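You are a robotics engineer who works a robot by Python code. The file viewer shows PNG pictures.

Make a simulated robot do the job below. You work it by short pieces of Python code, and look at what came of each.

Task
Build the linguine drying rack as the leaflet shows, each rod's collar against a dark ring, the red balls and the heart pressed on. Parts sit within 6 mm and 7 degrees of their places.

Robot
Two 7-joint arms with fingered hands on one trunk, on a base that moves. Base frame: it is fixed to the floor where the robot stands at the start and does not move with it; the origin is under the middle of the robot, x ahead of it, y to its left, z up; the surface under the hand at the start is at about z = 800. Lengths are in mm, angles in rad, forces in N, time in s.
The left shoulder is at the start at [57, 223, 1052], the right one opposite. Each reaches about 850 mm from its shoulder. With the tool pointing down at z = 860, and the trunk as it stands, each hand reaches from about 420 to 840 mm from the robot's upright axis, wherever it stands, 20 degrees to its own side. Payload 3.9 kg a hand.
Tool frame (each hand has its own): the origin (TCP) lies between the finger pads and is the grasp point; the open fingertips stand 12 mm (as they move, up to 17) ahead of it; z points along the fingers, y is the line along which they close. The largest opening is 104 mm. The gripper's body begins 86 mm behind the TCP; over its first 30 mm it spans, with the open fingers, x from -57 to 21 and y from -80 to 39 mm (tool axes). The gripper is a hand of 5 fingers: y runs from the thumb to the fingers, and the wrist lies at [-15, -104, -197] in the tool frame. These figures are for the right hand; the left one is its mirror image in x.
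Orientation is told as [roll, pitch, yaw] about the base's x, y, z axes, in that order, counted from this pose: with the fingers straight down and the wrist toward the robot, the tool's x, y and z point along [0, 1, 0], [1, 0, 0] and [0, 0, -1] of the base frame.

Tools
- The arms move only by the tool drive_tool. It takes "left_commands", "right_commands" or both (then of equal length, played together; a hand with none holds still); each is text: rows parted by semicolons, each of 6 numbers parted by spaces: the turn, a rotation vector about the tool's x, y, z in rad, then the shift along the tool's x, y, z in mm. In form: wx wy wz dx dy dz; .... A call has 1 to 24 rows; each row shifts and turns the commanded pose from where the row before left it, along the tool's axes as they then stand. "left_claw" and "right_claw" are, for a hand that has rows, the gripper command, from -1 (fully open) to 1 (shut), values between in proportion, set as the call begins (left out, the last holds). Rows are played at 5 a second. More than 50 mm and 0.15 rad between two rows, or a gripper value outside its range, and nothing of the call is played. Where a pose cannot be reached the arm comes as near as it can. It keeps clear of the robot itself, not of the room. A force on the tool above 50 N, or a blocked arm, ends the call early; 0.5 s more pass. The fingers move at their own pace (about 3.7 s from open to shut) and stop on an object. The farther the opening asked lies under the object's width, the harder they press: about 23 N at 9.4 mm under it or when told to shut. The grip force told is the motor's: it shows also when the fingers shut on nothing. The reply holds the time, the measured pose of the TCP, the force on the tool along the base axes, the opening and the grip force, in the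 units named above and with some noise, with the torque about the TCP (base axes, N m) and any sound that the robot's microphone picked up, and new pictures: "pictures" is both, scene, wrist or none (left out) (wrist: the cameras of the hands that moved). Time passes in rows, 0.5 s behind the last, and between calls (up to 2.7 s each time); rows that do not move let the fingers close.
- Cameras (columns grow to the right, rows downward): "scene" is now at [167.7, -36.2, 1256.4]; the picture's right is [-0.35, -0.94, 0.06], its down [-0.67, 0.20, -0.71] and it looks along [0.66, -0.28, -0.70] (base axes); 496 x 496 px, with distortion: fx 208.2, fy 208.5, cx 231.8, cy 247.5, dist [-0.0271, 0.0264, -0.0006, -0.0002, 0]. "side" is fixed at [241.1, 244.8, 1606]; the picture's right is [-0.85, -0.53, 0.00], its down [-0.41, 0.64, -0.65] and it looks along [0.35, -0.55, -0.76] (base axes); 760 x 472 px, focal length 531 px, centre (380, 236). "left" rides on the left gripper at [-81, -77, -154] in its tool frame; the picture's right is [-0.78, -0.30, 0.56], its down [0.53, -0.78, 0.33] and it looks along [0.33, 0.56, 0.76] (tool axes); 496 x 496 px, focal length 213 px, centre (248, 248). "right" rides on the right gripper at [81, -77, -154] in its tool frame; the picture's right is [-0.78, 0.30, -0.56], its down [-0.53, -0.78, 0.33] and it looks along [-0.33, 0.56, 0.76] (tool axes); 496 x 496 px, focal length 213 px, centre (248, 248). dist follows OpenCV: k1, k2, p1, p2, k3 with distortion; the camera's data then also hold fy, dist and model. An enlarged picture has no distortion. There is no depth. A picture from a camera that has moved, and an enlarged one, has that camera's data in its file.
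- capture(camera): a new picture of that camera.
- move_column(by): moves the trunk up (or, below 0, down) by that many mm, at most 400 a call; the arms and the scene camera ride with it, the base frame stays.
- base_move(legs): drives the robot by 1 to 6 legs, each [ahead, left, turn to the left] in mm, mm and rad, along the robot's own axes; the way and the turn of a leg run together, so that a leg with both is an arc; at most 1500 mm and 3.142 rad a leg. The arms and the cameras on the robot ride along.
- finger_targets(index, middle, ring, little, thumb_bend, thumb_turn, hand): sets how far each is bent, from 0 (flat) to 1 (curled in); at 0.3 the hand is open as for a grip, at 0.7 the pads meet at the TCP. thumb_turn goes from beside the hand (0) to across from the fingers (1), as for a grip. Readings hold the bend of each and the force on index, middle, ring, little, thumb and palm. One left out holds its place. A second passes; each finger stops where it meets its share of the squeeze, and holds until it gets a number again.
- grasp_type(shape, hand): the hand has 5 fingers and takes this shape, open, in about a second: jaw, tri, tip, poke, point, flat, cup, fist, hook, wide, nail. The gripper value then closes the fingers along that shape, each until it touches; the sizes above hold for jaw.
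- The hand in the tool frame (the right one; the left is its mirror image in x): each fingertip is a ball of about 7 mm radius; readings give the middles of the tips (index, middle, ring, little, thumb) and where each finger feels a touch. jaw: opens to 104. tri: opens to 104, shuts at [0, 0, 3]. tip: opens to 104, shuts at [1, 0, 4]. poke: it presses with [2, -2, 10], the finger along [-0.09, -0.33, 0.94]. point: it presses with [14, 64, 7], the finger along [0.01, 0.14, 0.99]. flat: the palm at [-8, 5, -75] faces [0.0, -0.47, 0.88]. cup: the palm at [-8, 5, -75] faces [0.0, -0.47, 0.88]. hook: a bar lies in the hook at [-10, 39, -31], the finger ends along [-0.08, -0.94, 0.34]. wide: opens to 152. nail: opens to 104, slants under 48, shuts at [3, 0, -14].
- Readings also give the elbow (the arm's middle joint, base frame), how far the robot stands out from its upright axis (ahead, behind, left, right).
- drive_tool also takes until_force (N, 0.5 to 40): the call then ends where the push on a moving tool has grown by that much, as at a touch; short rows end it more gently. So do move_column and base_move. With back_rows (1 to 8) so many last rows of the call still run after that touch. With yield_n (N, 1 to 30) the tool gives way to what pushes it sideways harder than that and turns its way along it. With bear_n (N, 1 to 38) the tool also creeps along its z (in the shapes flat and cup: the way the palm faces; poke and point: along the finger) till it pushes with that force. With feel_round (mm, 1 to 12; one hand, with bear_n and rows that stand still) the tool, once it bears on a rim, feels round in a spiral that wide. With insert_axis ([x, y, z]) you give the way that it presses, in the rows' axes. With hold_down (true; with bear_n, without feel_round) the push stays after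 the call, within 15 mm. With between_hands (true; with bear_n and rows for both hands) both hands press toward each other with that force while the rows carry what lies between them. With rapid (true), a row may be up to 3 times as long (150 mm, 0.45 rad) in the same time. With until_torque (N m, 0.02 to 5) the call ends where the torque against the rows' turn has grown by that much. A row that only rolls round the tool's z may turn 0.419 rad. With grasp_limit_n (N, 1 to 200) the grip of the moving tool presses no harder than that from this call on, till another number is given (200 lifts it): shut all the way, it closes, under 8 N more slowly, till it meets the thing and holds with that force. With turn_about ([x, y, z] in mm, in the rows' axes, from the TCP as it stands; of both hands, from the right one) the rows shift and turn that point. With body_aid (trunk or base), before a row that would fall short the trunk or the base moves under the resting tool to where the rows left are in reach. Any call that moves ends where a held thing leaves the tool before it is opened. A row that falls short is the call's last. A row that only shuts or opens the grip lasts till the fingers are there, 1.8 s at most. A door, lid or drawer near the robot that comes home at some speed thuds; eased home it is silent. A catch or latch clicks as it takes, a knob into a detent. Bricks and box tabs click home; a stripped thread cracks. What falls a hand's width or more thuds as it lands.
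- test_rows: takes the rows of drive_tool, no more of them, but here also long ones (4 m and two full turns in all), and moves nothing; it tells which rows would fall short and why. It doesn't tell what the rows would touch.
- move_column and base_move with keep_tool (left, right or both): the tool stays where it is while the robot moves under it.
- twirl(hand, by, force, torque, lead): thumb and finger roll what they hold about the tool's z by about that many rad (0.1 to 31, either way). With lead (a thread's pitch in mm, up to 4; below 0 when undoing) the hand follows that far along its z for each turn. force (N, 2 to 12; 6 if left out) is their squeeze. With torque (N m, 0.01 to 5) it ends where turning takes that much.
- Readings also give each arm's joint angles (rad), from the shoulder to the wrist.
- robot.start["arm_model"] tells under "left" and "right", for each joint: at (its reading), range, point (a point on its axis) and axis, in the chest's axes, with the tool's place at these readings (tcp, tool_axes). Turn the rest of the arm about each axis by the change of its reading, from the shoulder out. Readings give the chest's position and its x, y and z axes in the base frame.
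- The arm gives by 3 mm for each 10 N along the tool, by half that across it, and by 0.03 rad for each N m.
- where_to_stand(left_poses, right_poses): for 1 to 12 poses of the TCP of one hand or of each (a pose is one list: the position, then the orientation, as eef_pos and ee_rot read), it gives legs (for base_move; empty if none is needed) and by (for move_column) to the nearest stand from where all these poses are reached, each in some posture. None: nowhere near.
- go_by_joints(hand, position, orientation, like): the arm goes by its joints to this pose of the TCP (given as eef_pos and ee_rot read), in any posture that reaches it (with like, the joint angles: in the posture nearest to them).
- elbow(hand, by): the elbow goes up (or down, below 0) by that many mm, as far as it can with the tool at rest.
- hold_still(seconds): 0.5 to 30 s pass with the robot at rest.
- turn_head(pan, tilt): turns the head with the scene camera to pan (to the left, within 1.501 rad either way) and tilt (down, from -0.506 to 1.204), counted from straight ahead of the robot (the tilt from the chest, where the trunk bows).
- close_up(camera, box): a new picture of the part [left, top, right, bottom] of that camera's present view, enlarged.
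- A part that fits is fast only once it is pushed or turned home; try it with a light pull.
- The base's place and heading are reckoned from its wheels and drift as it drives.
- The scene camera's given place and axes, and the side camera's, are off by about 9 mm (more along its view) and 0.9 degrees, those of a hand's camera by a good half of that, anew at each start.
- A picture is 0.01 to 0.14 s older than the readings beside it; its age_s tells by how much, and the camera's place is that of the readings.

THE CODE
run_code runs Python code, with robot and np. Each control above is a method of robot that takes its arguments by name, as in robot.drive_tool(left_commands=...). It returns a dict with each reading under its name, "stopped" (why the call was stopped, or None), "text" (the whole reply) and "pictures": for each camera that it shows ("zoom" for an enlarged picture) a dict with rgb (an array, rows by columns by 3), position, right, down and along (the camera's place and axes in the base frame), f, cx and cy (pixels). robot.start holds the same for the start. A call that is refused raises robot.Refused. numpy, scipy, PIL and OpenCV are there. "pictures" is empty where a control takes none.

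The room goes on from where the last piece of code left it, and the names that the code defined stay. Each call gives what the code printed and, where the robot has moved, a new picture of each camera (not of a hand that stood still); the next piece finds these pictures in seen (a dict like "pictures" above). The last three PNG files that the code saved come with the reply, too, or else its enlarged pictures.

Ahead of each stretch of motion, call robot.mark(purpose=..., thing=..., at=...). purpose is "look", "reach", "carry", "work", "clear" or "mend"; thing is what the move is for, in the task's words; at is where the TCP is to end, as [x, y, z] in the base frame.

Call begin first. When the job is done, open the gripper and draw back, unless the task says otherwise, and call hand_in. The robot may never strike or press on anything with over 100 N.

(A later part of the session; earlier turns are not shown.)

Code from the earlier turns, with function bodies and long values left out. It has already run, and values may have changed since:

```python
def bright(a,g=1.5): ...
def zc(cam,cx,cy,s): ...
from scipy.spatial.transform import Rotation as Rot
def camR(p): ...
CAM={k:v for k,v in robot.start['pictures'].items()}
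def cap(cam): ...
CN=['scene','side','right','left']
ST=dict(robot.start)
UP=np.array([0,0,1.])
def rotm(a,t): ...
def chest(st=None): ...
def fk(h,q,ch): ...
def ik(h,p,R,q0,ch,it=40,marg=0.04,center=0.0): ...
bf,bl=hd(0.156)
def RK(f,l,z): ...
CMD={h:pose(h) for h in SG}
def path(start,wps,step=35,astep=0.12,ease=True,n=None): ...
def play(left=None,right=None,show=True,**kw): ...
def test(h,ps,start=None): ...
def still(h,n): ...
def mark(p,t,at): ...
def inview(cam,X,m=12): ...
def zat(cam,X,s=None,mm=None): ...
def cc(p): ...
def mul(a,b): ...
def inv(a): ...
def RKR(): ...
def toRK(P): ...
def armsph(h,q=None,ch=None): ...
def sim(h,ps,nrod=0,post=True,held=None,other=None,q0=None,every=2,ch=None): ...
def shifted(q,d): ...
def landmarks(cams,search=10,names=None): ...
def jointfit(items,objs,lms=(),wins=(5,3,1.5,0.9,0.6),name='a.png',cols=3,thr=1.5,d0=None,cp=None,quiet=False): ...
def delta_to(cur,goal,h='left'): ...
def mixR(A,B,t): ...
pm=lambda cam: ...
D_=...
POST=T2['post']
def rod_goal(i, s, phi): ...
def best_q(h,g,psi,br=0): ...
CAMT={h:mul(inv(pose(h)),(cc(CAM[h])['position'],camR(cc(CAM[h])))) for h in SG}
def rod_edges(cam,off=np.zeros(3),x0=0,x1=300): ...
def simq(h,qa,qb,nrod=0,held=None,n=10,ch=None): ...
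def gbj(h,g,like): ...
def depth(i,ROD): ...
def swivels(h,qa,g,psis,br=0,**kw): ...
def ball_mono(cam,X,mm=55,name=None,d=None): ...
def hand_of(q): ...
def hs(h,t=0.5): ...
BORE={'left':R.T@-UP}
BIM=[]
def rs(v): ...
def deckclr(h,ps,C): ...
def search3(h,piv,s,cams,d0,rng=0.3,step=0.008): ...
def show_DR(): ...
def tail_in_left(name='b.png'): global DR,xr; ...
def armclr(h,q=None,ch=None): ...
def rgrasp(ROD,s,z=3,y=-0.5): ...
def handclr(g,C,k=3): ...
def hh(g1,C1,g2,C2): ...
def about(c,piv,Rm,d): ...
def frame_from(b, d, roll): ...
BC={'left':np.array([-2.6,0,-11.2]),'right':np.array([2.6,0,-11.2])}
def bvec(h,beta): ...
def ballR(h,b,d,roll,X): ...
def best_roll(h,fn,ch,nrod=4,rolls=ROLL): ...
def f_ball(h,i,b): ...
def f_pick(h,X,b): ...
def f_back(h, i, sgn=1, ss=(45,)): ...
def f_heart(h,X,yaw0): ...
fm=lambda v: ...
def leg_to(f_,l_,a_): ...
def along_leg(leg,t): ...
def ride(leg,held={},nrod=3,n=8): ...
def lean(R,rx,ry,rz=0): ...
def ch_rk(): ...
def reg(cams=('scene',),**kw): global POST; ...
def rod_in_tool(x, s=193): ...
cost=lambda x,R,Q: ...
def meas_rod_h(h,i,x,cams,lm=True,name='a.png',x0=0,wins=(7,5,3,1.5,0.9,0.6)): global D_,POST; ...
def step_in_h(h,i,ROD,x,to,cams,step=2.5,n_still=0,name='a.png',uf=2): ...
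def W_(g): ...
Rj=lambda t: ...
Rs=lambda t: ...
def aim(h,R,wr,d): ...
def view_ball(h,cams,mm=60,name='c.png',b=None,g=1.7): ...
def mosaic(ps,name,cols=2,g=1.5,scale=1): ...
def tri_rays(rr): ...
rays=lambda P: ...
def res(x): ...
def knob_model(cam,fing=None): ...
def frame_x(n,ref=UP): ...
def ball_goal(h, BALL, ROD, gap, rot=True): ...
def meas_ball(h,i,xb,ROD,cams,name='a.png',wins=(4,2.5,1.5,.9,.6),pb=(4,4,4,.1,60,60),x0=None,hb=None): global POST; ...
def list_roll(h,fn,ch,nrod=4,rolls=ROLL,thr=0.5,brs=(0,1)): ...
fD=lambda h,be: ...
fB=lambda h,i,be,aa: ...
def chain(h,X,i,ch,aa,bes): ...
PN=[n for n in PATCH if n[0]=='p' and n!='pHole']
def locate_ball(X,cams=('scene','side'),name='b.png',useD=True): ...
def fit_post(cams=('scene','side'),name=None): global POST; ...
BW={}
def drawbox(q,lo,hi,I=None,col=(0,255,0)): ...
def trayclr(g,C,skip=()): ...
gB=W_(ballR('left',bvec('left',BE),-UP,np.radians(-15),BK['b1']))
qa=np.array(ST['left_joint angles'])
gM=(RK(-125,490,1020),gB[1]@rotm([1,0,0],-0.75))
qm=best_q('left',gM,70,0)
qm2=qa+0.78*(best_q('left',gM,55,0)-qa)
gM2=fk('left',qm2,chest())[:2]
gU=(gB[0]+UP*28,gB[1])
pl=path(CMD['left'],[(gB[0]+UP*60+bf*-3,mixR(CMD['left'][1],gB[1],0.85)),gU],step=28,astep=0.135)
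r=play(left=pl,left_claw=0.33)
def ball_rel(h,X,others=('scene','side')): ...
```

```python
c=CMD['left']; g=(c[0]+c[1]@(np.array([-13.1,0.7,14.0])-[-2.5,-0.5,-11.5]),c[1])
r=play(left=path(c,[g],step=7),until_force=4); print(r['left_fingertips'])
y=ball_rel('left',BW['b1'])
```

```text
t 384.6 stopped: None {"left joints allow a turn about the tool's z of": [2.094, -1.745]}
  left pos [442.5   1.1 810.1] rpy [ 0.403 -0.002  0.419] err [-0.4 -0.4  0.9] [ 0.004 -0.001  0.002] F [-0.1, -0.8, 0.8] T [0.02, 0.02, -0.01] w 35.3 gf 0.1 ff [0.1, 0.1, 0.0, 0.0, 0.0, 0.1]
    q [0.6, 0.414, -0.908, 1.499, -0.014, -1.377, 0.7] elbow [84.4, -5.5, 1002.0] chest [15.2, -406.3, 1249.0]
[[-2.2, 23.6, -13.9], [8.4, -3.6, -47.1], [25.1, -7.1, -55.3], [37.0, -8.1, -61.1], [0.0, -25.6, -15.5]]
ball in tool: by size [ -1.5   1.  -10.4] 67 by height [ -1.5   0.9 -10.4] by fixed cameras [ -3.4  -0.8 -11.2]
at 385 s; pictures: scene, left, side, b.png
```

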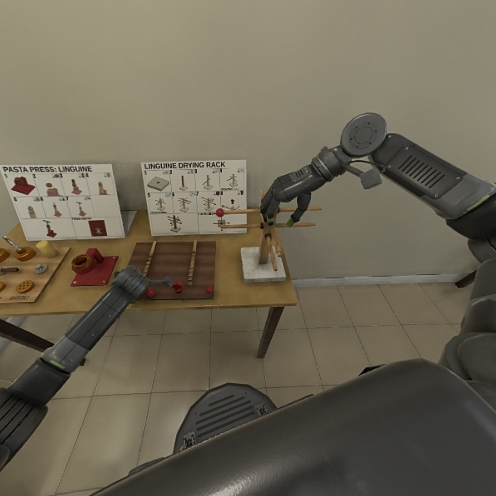

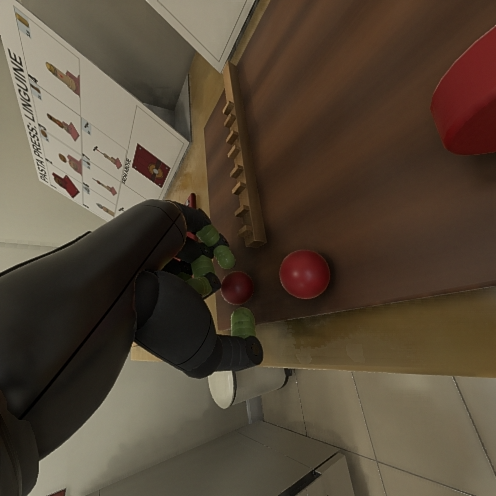

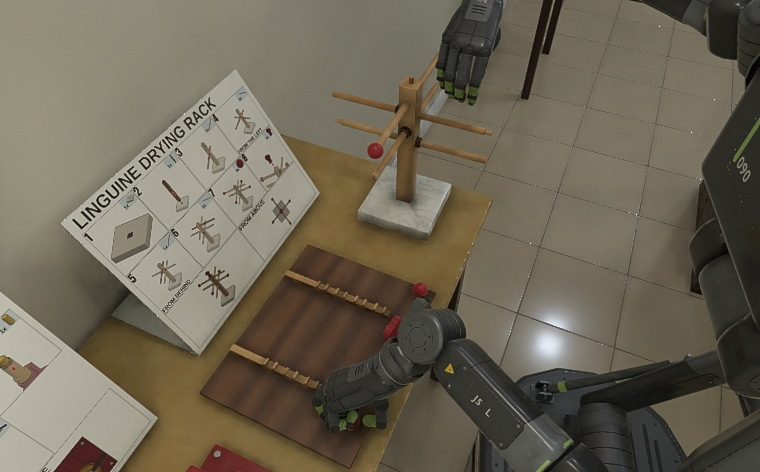

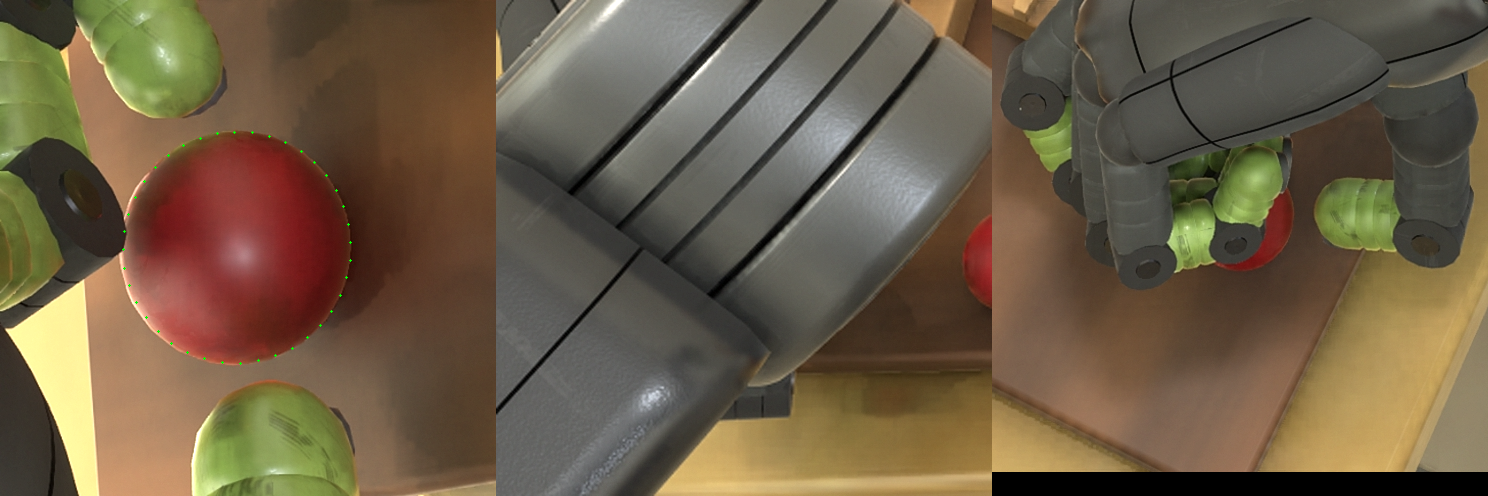

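```python
r=play(left=still('left',4),left_claw=1,grasp_limit_n=7); print(r['left_fingertips'])
y=ball_rel('left',BW['b1'])
ff=r['left_finger forces']
if ff[0]>4 and ff[4]>4 and y[2]<-8:
    mark('carry','red ball',RK(-175,0,1040))
    r=play(left=path(CMD['left'],[(CMD['left'][0]+UP*20,CMD['left'][1])],step=8)); print(r['left_fingertips'])
    y=ball_rel('left',BW['b1']+UP*20)
```

```text
t 386.8 stopped: None {'left_mean force': [-0.09, -0.26, 1.09], 'left_touch': [[-0.9, 11.7, -7.8], None, None, None, [-1.3, -13.4, -8.2]], 'right_mean force': [-0.12, -0.13, 0.21], "left joints allow a turn about the tool's z of": [2.094, -1.745]}
  left pos [443.7   2.1 810.2] rpy [ 0.403 -0.004  0.419] err [0.8 0.6 1. ] [ 0.004 -0.002  0.002] F [-0.1, 0.8, 2.2] T [-0.02, 0.02, -0.02] w 19.5 gf 7.2 ff [7.0, 0.0, 0.0, 0.0, 7.7, 0.0]
    q [0.602, 0.412, -0.908, 1.497, -0.012, -1.377, 0.696] elbow [81.8, -6.8, 1003.7] chest [14.9, -406.6, 1249.0]
[[-3.0, 17.4, -13.1], [8.8, -3.1, -56.7], [25.3, -5.6, -64.1], [36.7, -6.2, -68.9], [-2.4, -18.9, -14.6]]
ball in tool: by size [-0.7 -0.7 -9.6] 59 by height [-0.5 -0.5 -9.3] by fixed cameras [ -3.3  -1.1 -10.5]
t 388.1 stopped: None {'left_touch': [[0.3, 11.9, -9.4], None, None, None, [-1.5, -12.7, -9.0]], "left joints allow a turn about the tool's z of": [2.269, -1.745]}
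  left pos [443.3   1.3 830.9] rpy [ 0.403 -0.002  0.419] err [ 0.4 -0.2  1.7] [ 0.004 -0.001  0.002] F [-0.7, 0.1, -0.1] T [0.0, 0.01, -0.02] w 19.2 gf 3.2 ff [4.4, 0.0, 0.1, 0.0, 4.8, 0.0]
    q [0.614, 0.424, -0.892, 1.546, 0.007, -1.424, 0.675] elbow [83.0, -2.1, 1007.8] chest [15.2, -406.3, 1249.0]
[[-3.0, 17.4, -13.1], [9.5, -2.7, -55.1], [25.1, -5.6, -61.6], [35.9, -7.5, -66.6], [-2.8, -18.7, -15.1]]
ball in tool: by size [-0.8 -0.6 -9.3] 68 by height [-0.8 -0.7 -9.4] by fixed cameras [ -4.2  -0.7 -10.8]
at 388 s; pictures: scene, left, side, b.png
```

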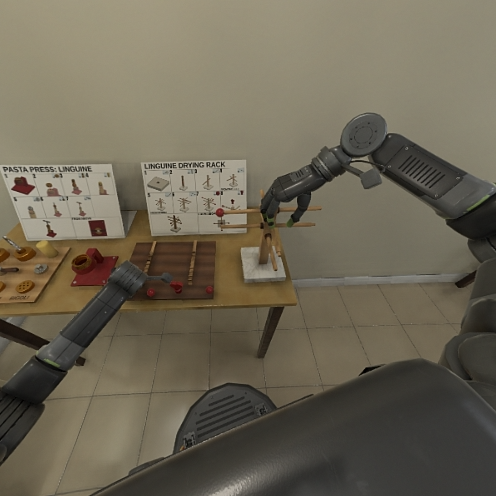

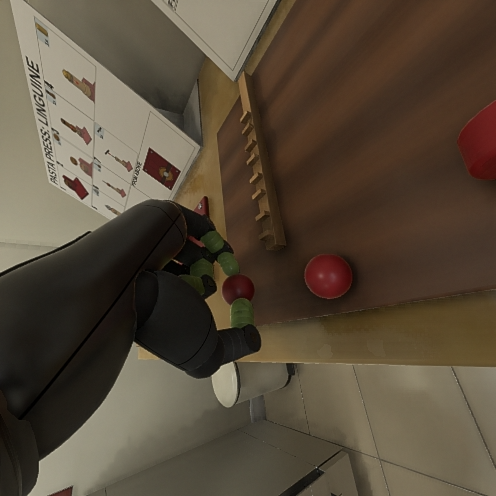

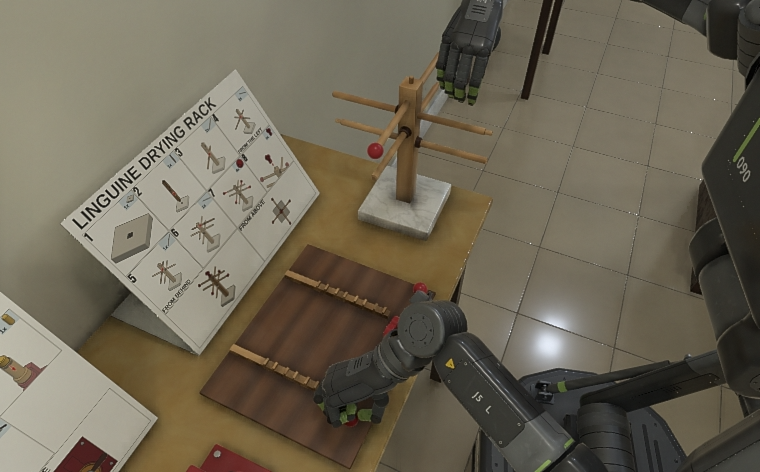

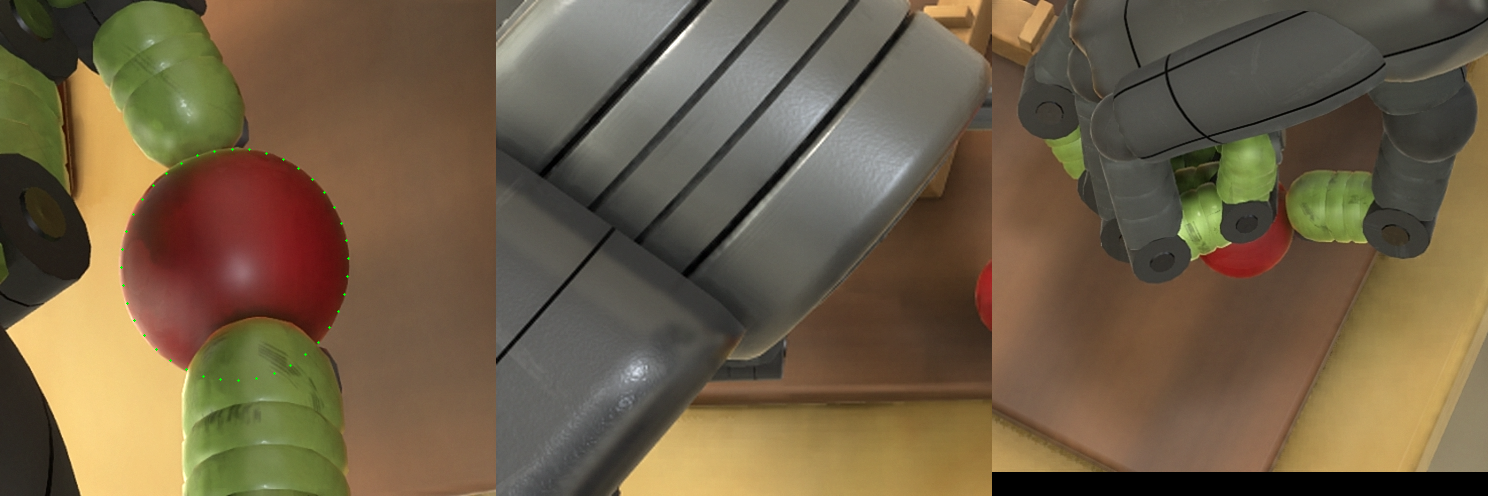

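```python
def diffview(cam,u,v,s,fn,name='c.png'):
    q0=zc(cam,u,v,s); r=fn(); q1=zc(cam,u,v,s); a,b=[q['rgb'].astype(float).sum(2) for q in (q0,q1)]; a*=128/a.mean(); b*=128/b.mean()
    mosaic([np.clip(np.dstack([a,b,b]),0,255).astype(np.uint8),bright(q1['rgb'],1.6)],name,g=1); return r
r=diffview('left',238,288,70,lambda:hs('left',2.0))
y=ball_rel('left',BW['b1']+UP*20)
```

```text
t 390.1 stopped: None {'left_mean force': [0.15, 0.15, -0.08], 'left_touch': [[-0.8, 11.8, -8.8], None, None, None, [-2.4, -13.0, -8.7]], 'right_mean force': [-0.13, -0.22, 0.11]}
  left pos [443.4   1.  831. ] rpy [ 0.403 -0.002  0.419] err [ 0.5 -0.5  1.8] [ 0.004 -0.001  0.002] F [0.1, 0.5, -0.9] T [-0.02, -0.01, -0.02] w 19.2 gf 3.2 ff [4.4, 0.1, 0.1, 0.0, 4.8, 0.0]
    q [0.616, 0.424, -0.892, 1.546, 0.007, -1.426, 0.675] elbow [84.8, -4.1, 1007.9] chest [15.2, -406.3, 1249.0]
[[-3.0, 17.4, -13.1], [9.5, -2.7, -55.1], [25.1, -5.6, -61.6], [35.9, -7.5, -66.6], [-2.8, -18.7, -15.1]]
ball in tool: by size [-0.8 -0.6 -9.2] 69 by height [-0.8 -0.6 -9.3] by fixed cameras [ -4.   -0.7 -10.7]
at 390 s; pictures: scene, side, c.png, b.png
```

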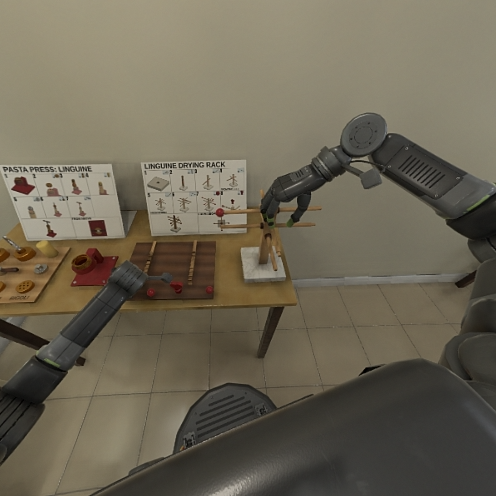

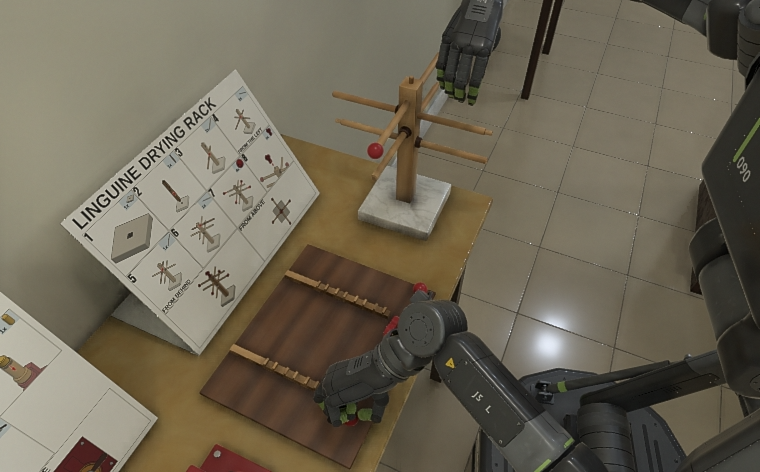

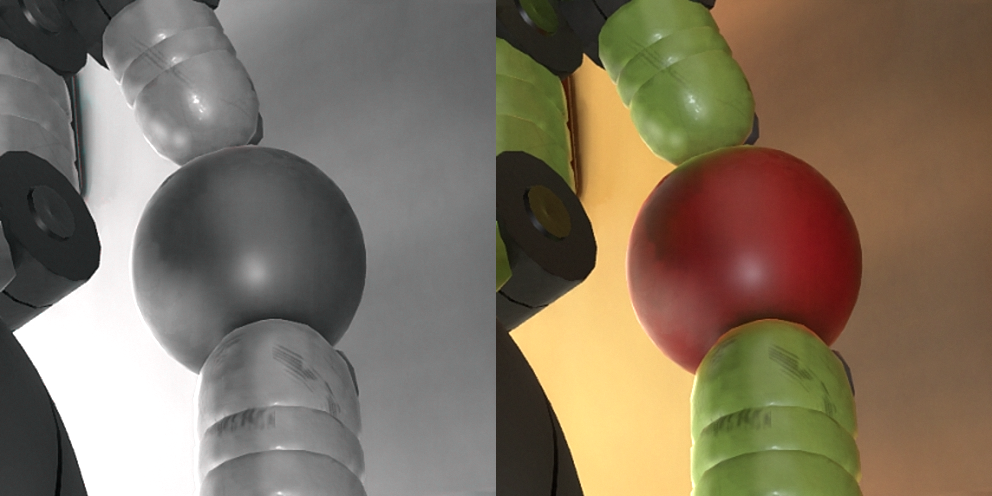

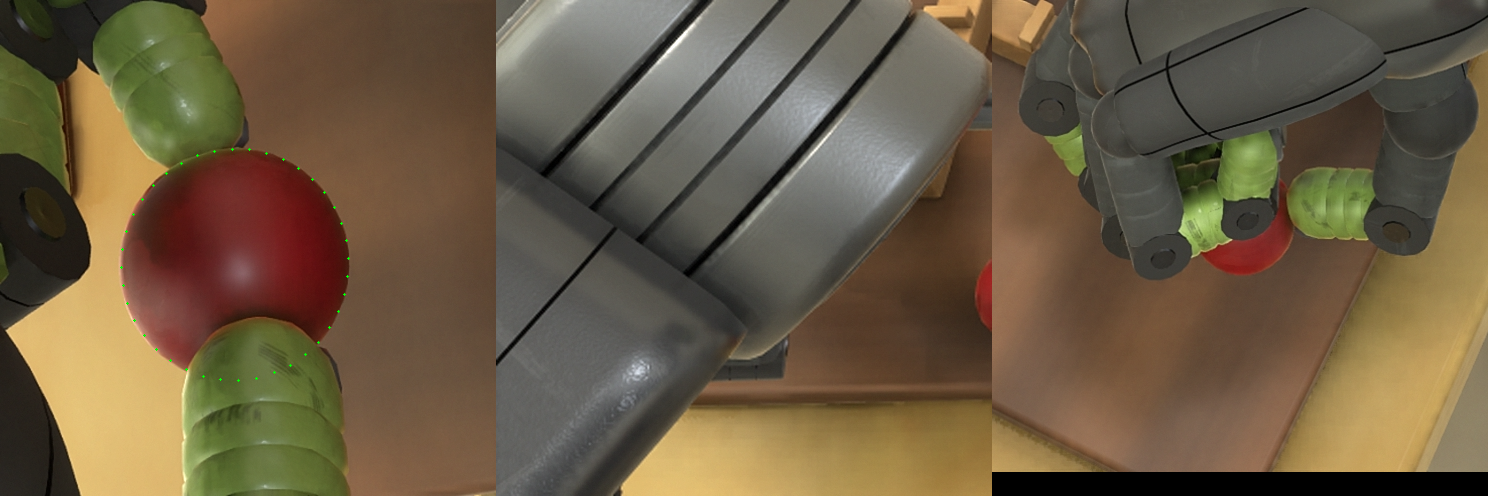

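```python
def hand_d(h): Q=shifted(cc(CAM[h]),D_[h]); return mul((Q['position'],camR(Q)),inv(CAMT[h]))
def meas_seated(i,cams,w=None,name='a.png',x0=0,spans=((45,130),(190,260)),wins=(5,3,1.5,0.9,0.6)):
    global POST
    for c in CN: cap(c)
    w=w or rod_goal(i,-167,0); items=[]
    def rm(cam):
        P,T=rod_edges(cam,x0=x0); k=(P[:,0]<128)|(P[:,0]>168.5); return P[k],T[k]
    for s_,mm in spans:
        for c in cams:
            X=w[0]+w[1][:,0]*s_
            if inview(c,X): items.append((zat(c,X,mm=mm),{'rod':rm,'post':pm}))
    T,D=jointfit(items,{'rod':w+((4,3,3,.1,20,20),),'post':POST+((2,2,.5,2,2,6),)},landmarks([c for c in cams if c in('scene','side')],names=PN),d0=D_,wins=wins,name=name,cols=len(cams),quiet=True); D_.update(D); POST=T['post']
    print('rod',i+1,'depth %.2f'%depth(i,T['rod']),'tip',toRK(T['rod'][0]).round(1),'dir',(T['rod'][1][:,0]@RKR()).round(3),{c:D[c].round(1).tolist() for c in D if c in('left','right')}); return T['rod']
ROD3=meas_seated(2,('scene','side','right'))
x=mul(inv(hand_d('right')),ROD3); print(x[0],x[1][:,0])
def rod_pinch(h,ROD,s,y=-1.5,z=2.5):
    # commanded pose that puts the rod's point s at tool (0,y,z), along tool x, with the least turn
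    H=hand_d(h); d=ROD[1][:,0]; a=H[1][:,0]*np.sign(H[1][:,0]@d); R=Rot.from_rotvec(np.cross(a,d)).as_matrix()@H[1]
    return delta_to(H,(ROD[0]+d*s-R@np.array([0,y,z]),R),h)
gR=rod_pinch('right',ROD3,50); print(toRK(gR[0]))
BORE['left']=-UP@CMD['left'][1]; BC['left']=np.array([-1.5,-0.6,-9.6]); print(BORE['left'])
tip3=toRK(ROD3[0])
gD=W_(ballR('left',BORE['left'],[1,0,0],np.radians(120),tip3+[-28,0,0]))
c0=CMD['left']
Wl=[(c0[0]+UP*75-bl*10,mixR(c0[1],gD[1],0.12)),(RK(-150,300,1000),mixR(c0[1],gD[1],0.5)),(RK(-188,90,1040),mixR(c0[1],gD[1],0.9)),gD]
pl=path(c0,Wl,step=32,astep=0.12); print(len(pl)); test('left',pl)
qR=ik('right',*gR,ST['right_joint angles'],chest())[0]; sim('left',pl,4,every=2,other=armsph('right',qR))
pr=path(CMD['right'],[gR],step=12); sim('right',pr,4,every=3)
```

```text
rod 3 depth 166.95 tip [-150.4   -1.2 1039.5] dir [ 1.     0.008 -0.003] {'right': [6.6, 6.1, -2.6, 7.2, -10.9, -2.2]}
[46.792 -7.07  71.215] [-1.    -0.009 -0.003]
[-105.51     3.199 1043.261]
[-0.389  0.     0.921]
25
every row is in reach
0 [-96. 471. 845.] [ 0.63  0.43 -0.91  1.59 -0.01 -1.44  0.65] m0.56  [(-4, 'tray', 6), (30, 'table', 6), (50, 'valve', 13)]
2 [-97. 463. 900.] [ 0.67  0.49 -0.98  1.76 -0.08 -1.49  0.55] m0.51  [(50, 'tray', 10), (77, 'valve', 8), (85, 'table', 10)]
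4 [-102.  444.  932.] [ 0.68  0.53 -1.07  1.9  -0.2  -1.5   0.47] m0.51  [(83, 'tray', 10), (99, 'self', 0), (114, 'heart', 11)]
6 [-116.  407.  959.] [ 0.69  0.53 -1.18  2.02 -0.34 -1.52  0.38] m0.49  [(99, 'self', 0), (108, 'heart', 11), (109, 'tray', 10)]
8 [-132.  362.  979.] [ 0.69  0.5  -1.31  2.1  -0.5  -1.53  0.27] m0.41  [(99, 'self', 0), (106, 'heart', 6), (131, 'tray', 6)]
10 [-146.  316.  995.] [ 0.69  0.46 -1.43  2.14 -0.65 -1.51  0.15] m0.37  [(84, 'self', 21), (119, 'heart', 6), (146, 'tray', 6)]
12 [-155.  276. 1007.] [ 0.7   0.43 -1.52  2.15 -0.75 -1.44  0.03] m0.36  [(60, 'self', 21), (132, 'heart', 6), (156, 'rod4', 12)]
14 [-163.  235. 1018.] [ 0.73  0.41 -1.61  2.15 -0.82 -1.35 -0.09] m0.36  [(44, 'self', 21), (147, 'other', 13), (151, 'heart', 6)]
16 [-171.  191. 1027.] [ 0.76  0.38 -1.68  2.15 -0.85 -1.26 -0.22] m0.37  [(34, 'self', 21), (115, 'other', 13), (129, 'rod3', 12)]
18 [-179.  142. 1035.] [ 0.81  0.32 -1.74  2.13 -0.84 -1.16 -0.36] m0.39  [(28, 'self', 21), (89, 'rod3', 12), (92, 'other', 8)]
20 [-189.   84. 1040.] [ 0.86  0.23 -1.78  2.08 -0.78 -1.08 -0.52] m0.43  [(24, 'self', 21), (55, 'rod3', 12), (65, 'other', 7)]
22 [-178.   24. 1043.] [ 0.92  0.1  -1.79  1.96 -0.67 -0.98 -0.63] m0.50  [(6, 'rod3', 6), (36, 'self', 21), (42, 'rod1', 11)]
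24 [-170.   -4. 1044.] [ 0.94  0.04 -1.78  1.88 -0.62 -0.92 -0.67] m0.44  [(0, 'rod3', 10), (39, 'rod1', 11), (40, 'other', 10)]
0 [-108.    3. 1107.] [ 1.13  1.19 -0.88  1.89  1.96 -1.31 -0.69] m0.63  [(43, 'post', 9), (46, 'rod3', 10), (67, 'rod4', 9)]
3 [-107.    3. 1075.] [ 1.06  1.21 -0.9   1.89  1.93 -1.24 -0.74] m0.62  [(15, 'rod3', 10), (35, 'post', 13), (51, 'rod4', 9)]
6 [-106.    3. 1046.] [ 1.    1.21 -0.92  1.89  1.91 -1.18 -0.78] m0.62  [(-7, 'rod3', 10), (34, 'post', 17), (43, 'rod4', 13)]
7 [-106.    3. 1043.] [ 0.99  1.21 -0.92  1.89  1.91 -1.17 -0.78] m0.62  [(-7, 'rod3', 10), (33, 'post', 17), (42, 'rod4', 13)]
at 390 s; pictures: scene, side, a.png
```

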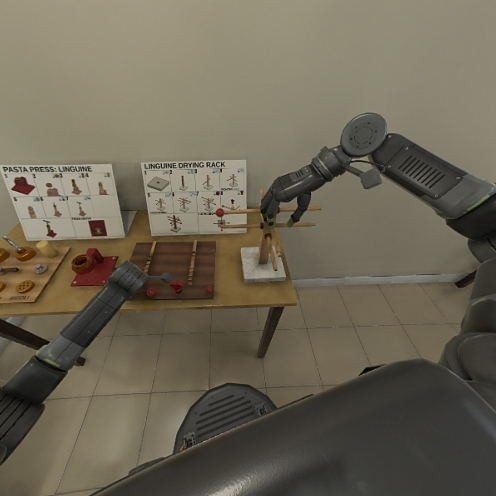

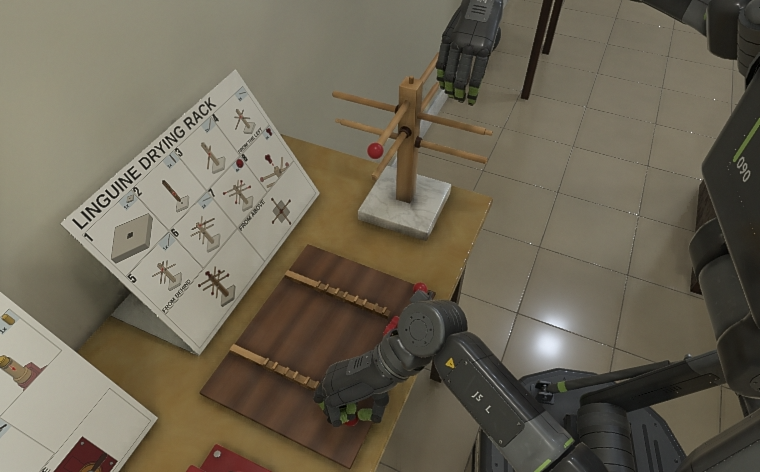

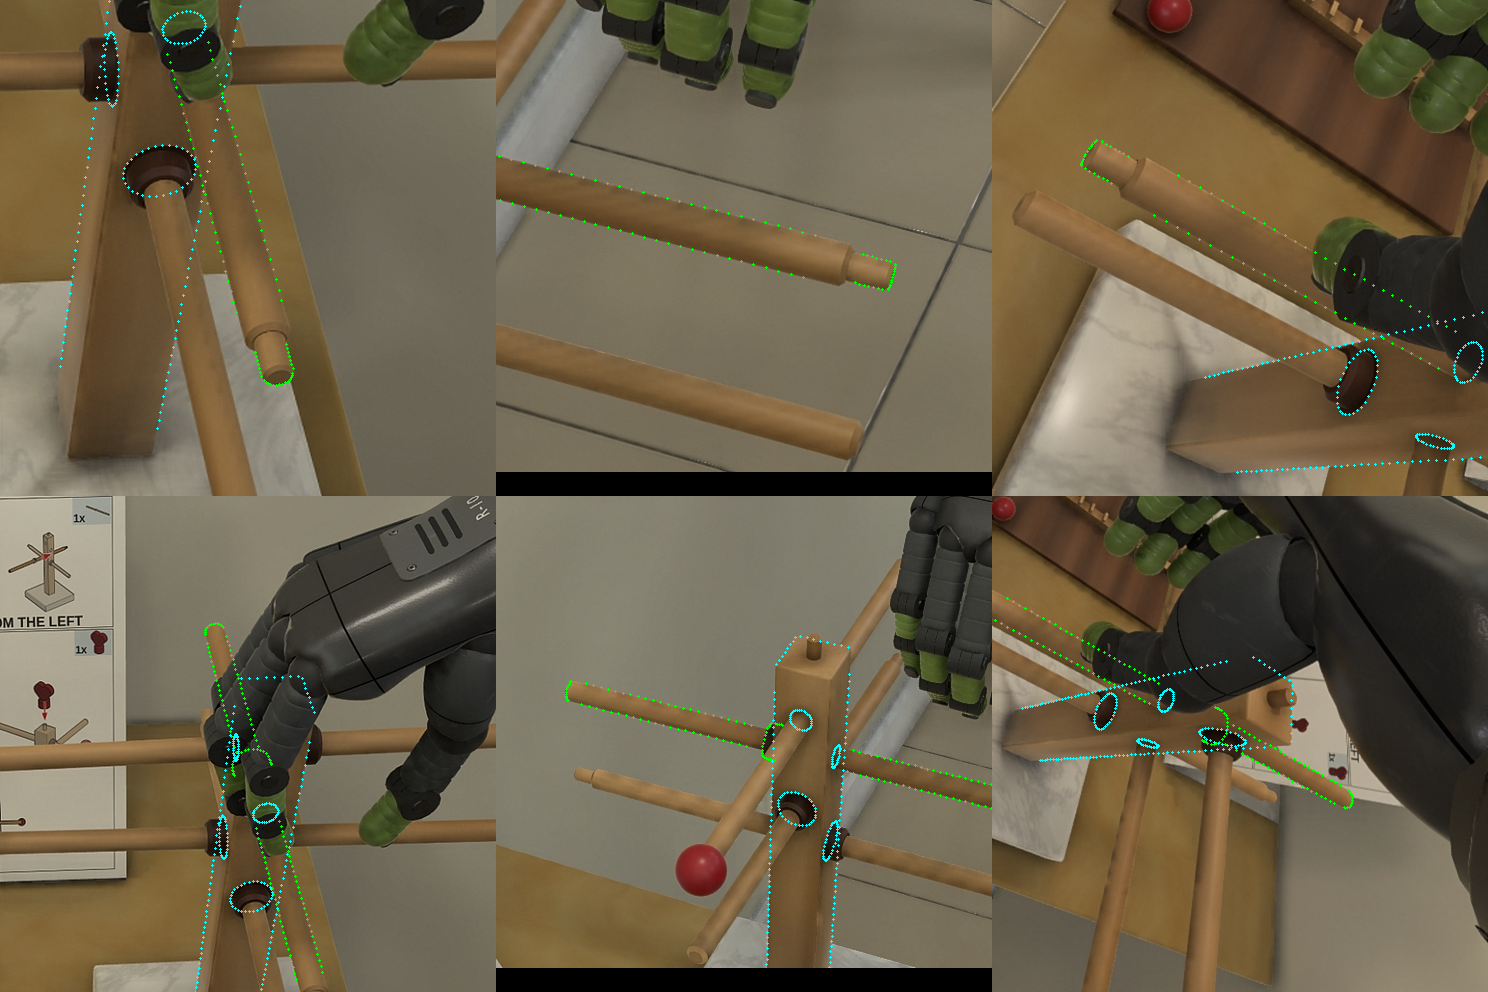

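```python
pl=path(c0,Wl,step=32,astep=0.12,n=24); pr=[CMD['right']]*6+path(CMD['right'],[gR],n=12)
mark('carry','red ball',gD[0])
r=play(left=pl,right=pr); print(r['left_fingertips'],r['right_fingertips'])
xb=(BC['left'],frame_x(BORE['left']))
BALL,ROD3,xb=meas_ball('left',2,xb,ROD3,('scene','side','left','right'),wins=(6,4,2.5,1.5,.9,.6),pb=(5,5,5,.1,150,150))
x=mul(inv(hand_d('right')),ROD3); print('rod in right',x[0]+x[1][:,0]*50,x[1][:,0])
```

```text
t 396.2 stopped: None {'left_touch': [[-0.4, 11.7, -8.9], None, None, None, [-1.3, -14.4, -7.3]], "left joints allow a turn about the tool's z of": [1.047, -1.92], "right joints allow a turn about the tool's z of": [3.142, -2.618]}
  left pos [ 445.2 -479.9 1045.2] rpy [ 1.966  0.522 -1.418] err [1.2 0.5 1.6] [-0.002  0.004 -0.   ] F [0.0, 0.3, 0.6] T [0.06, 0.0, -0.01] w 20.1 gf 3.5 ff [3.7, 0.0, 0.0, 0.1, 4.2, 0.0]
    q [1.103, 0.0, -1.911, 1.899, -0.607, -1.025, -0.503] elbow [235.2, -90.4, 1093.4] chest [16.6, -408.9, 1248.5]
  right pos [ 506.  -461.9 1040.6] rpy [-0.001 -0.09   1.729] err [-0.7  1.1 -2.7] [0.001 0.006 0.001] F [0.3, -0.7, 0.2] T [0.0, 0.01, 0.0] w 26.9 gf 0.0 ff [0.0, 0.0, 0.0, 0.0, 0.0, 0.1]
    q [0.991, 1.203, -0.92, 1.897, 1.901, -1.169, -0.771] elbow [367.8, -823.2, 1184.9] chest [16.6, -408.9, 1248.5]
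[[-2.7, 17.3, -13.7], [9.5, -2.7, -55.1], [25.1, -5.6, -61.6], [35.9, -7.5, -66.6], [-3.1, -18.6, -13.4]] [[6.2, 21.1, 5.0], [-10.8, 20.2, 4.4], [-26.6, 21.9, 0.6], [-41.6, 23.1, -12.4], [-0.4, -22.5, 2.8]]
gap 14.30 mouth off (RK) [ 0.04 -4.4   3.34] bore-axis (RK) [-0.01  -0.107 -0.1  ] | rod depth 166.96 post top [   0.9   -0.6 1099.2]
ball in hand [-1.43 -1.   -9.08] [-0.42   0.133  0.898]
rod in right [-1.768 -2.568  2.547] [-1.    -0.003 -0.003]
at 396 s; pictures: scene, right, left, side, a.png
```

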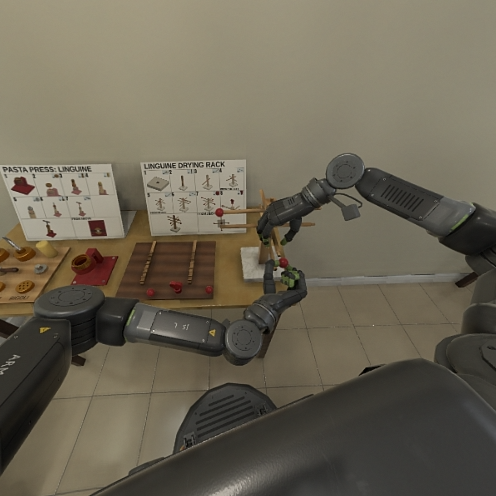

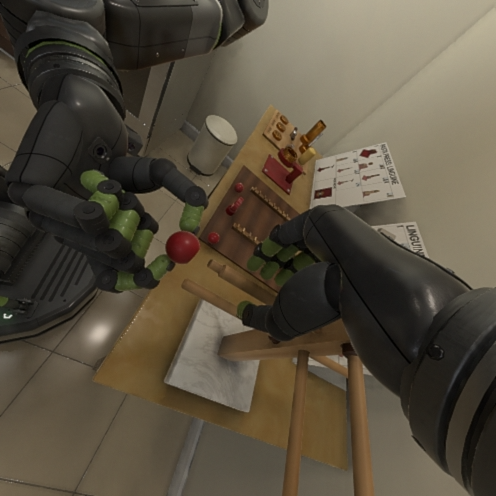

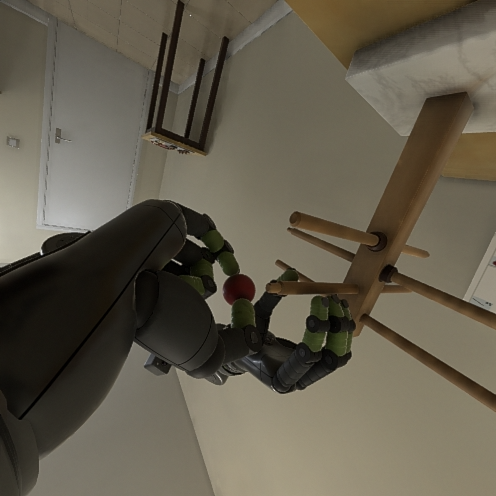

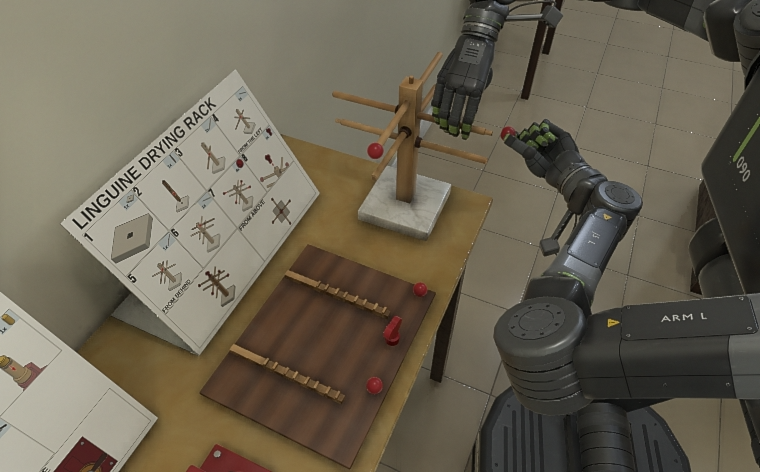

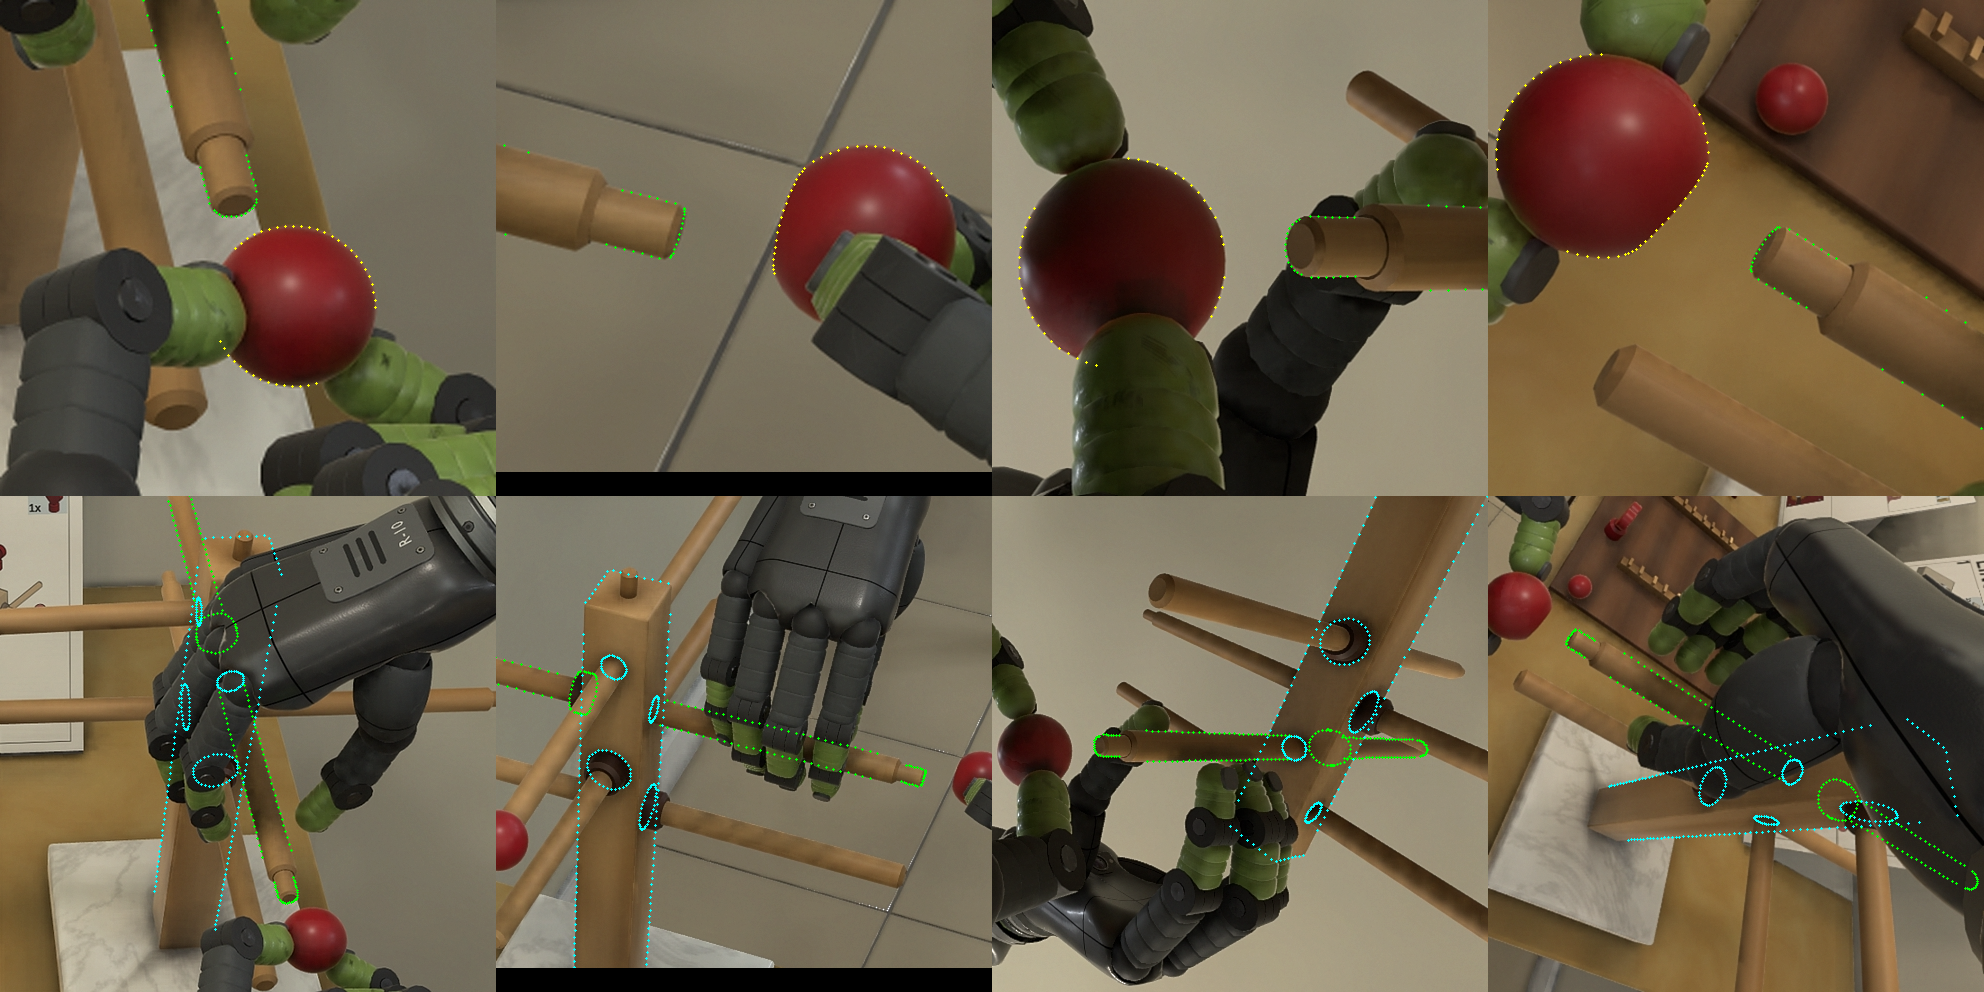

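```python
g=ball_goal('left',BALL,ROD3,5); pl=path(CMD['left'],[g],n=7)
cr=CMD['right']; gr=(cr[0]+cr[1]@np.array([0,-0.7,0.]),cr[1])
r=play(left=pl,right=[gr]*7,right_claw=0.7)
r=play(right=[gr]*3,right_claw=1,grasp_limit_n=12); print(r['right_fingertips'],r['left_finger forces'])
BALL,ROD3,xb=meas_ball('left',2,xb,ROD3,('scene','side','left','right'),wins=(4,2.5,1.5,.9,.6))
```

```text
t 398.0 stopped: None {'left_touch': [[0.1, 11.8, -8.6], None, None, None, [-1.3, -13.8, -7.7]], "left joints allow a turn about the tool's z of": [1.047, -1.745], "right joints allow a turn about the tool's z of": [3.142, -2.618]}
  left pos [ 451.2 -474.2 1040.1] rpy [ 2.086  0.512 -1.252] err [-1.1  1.   0.5] [-0.004 -0.001 -0.001] F [-0.3, 0.7, 0.5] T [-0.01, 0.01, -0.03] w 20.1 gf 3.6 ff [3.9, 0.0, 0.1, 0.0, 4.4, 0.1]
    q [0.991, -0.026, -1.892, 1.812, -0.757, -1.091, -0.555] elbow [219.9, -104.1, 1065.6] chest [16.5, -409.1, 1248.7]
  right pos [ 506.  -462.4 1040.4] rpy [-0.001 -0.09   1.729] err [-0.8  1.3 -2.8] [0.001 0.006 0.001] F [-0.1, 0.1, 0.8] T [0.01, 0.01, -0.02] w 15.7 gf 0.0 ff [0.1, 0.0, 0.0, 0.0, 0.0, 0.0]
    q [0.99, 1.203, -0.92, 1.897, 1.901, -1.168, -0.773] elbow [365.6, -824.0, 1185.8] chest [16.5, -409.1, 1248.7]
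t 399.4 stopped: None {'left_mean force': [0.05, -0.34, -0.04], 'left_touch': [[-0.3, 12.2, -8.9], None, None, None, [-2.5, -13.3, -7.6]], 'right_mean force': [-0.05, 0.16, 0.05], 'right_touch': [[7.0, 5.2, 4.9], [-10.9, 3.3, 5.2], [-28.0, 3.8, 2.0], None, [0.7, -6.4, 4.1]], "right joints allow a turn about the tool's z of": [3.142, -2.618]}
  right pos [ 507.3 -463.3 1041.8] rpy [-0.005 -0.092  1.732] err [ 0.5  0.4 -1.4] [0.004 0.002 0.003] F [0.4, 0.5, 0.3] T [-0.01, 0.0, 0.07] w 6.2 gf 12.0 ff [5.6, 2.6, 3.0, 0.0, 10.7, 0.0]
    q [0.99, 1.204, -0.92, 1.895, 1.904, -1.169, -0.777] elbow [365.6, -824.0, 1185.8] chest [16.5, -408.8, 1248.7]
[[6.7, 8.8, 4.7], [-10.7, 9.5, 4.4], [-27.8, 7.5, 1.1], [-43.3, 7.0, -11.8], [-0.4, -12.1, 2.9]] [4.2, 0.0, 0.0, 0.0, 4.6, 0.0]
gap 6.17 mouth off (RK) [-0.01 -0.16  1.  ] bore-axis (RK) [-0.     0.019  0.012] | rod depth 167.21 post top [   0.9   -0.9 1099.3]
ball in hand [-1.5  -0.66 -9.35] [-0.405  0.112  0.907]
at 399 s; pictures: scene, right, left, side, a.png
```

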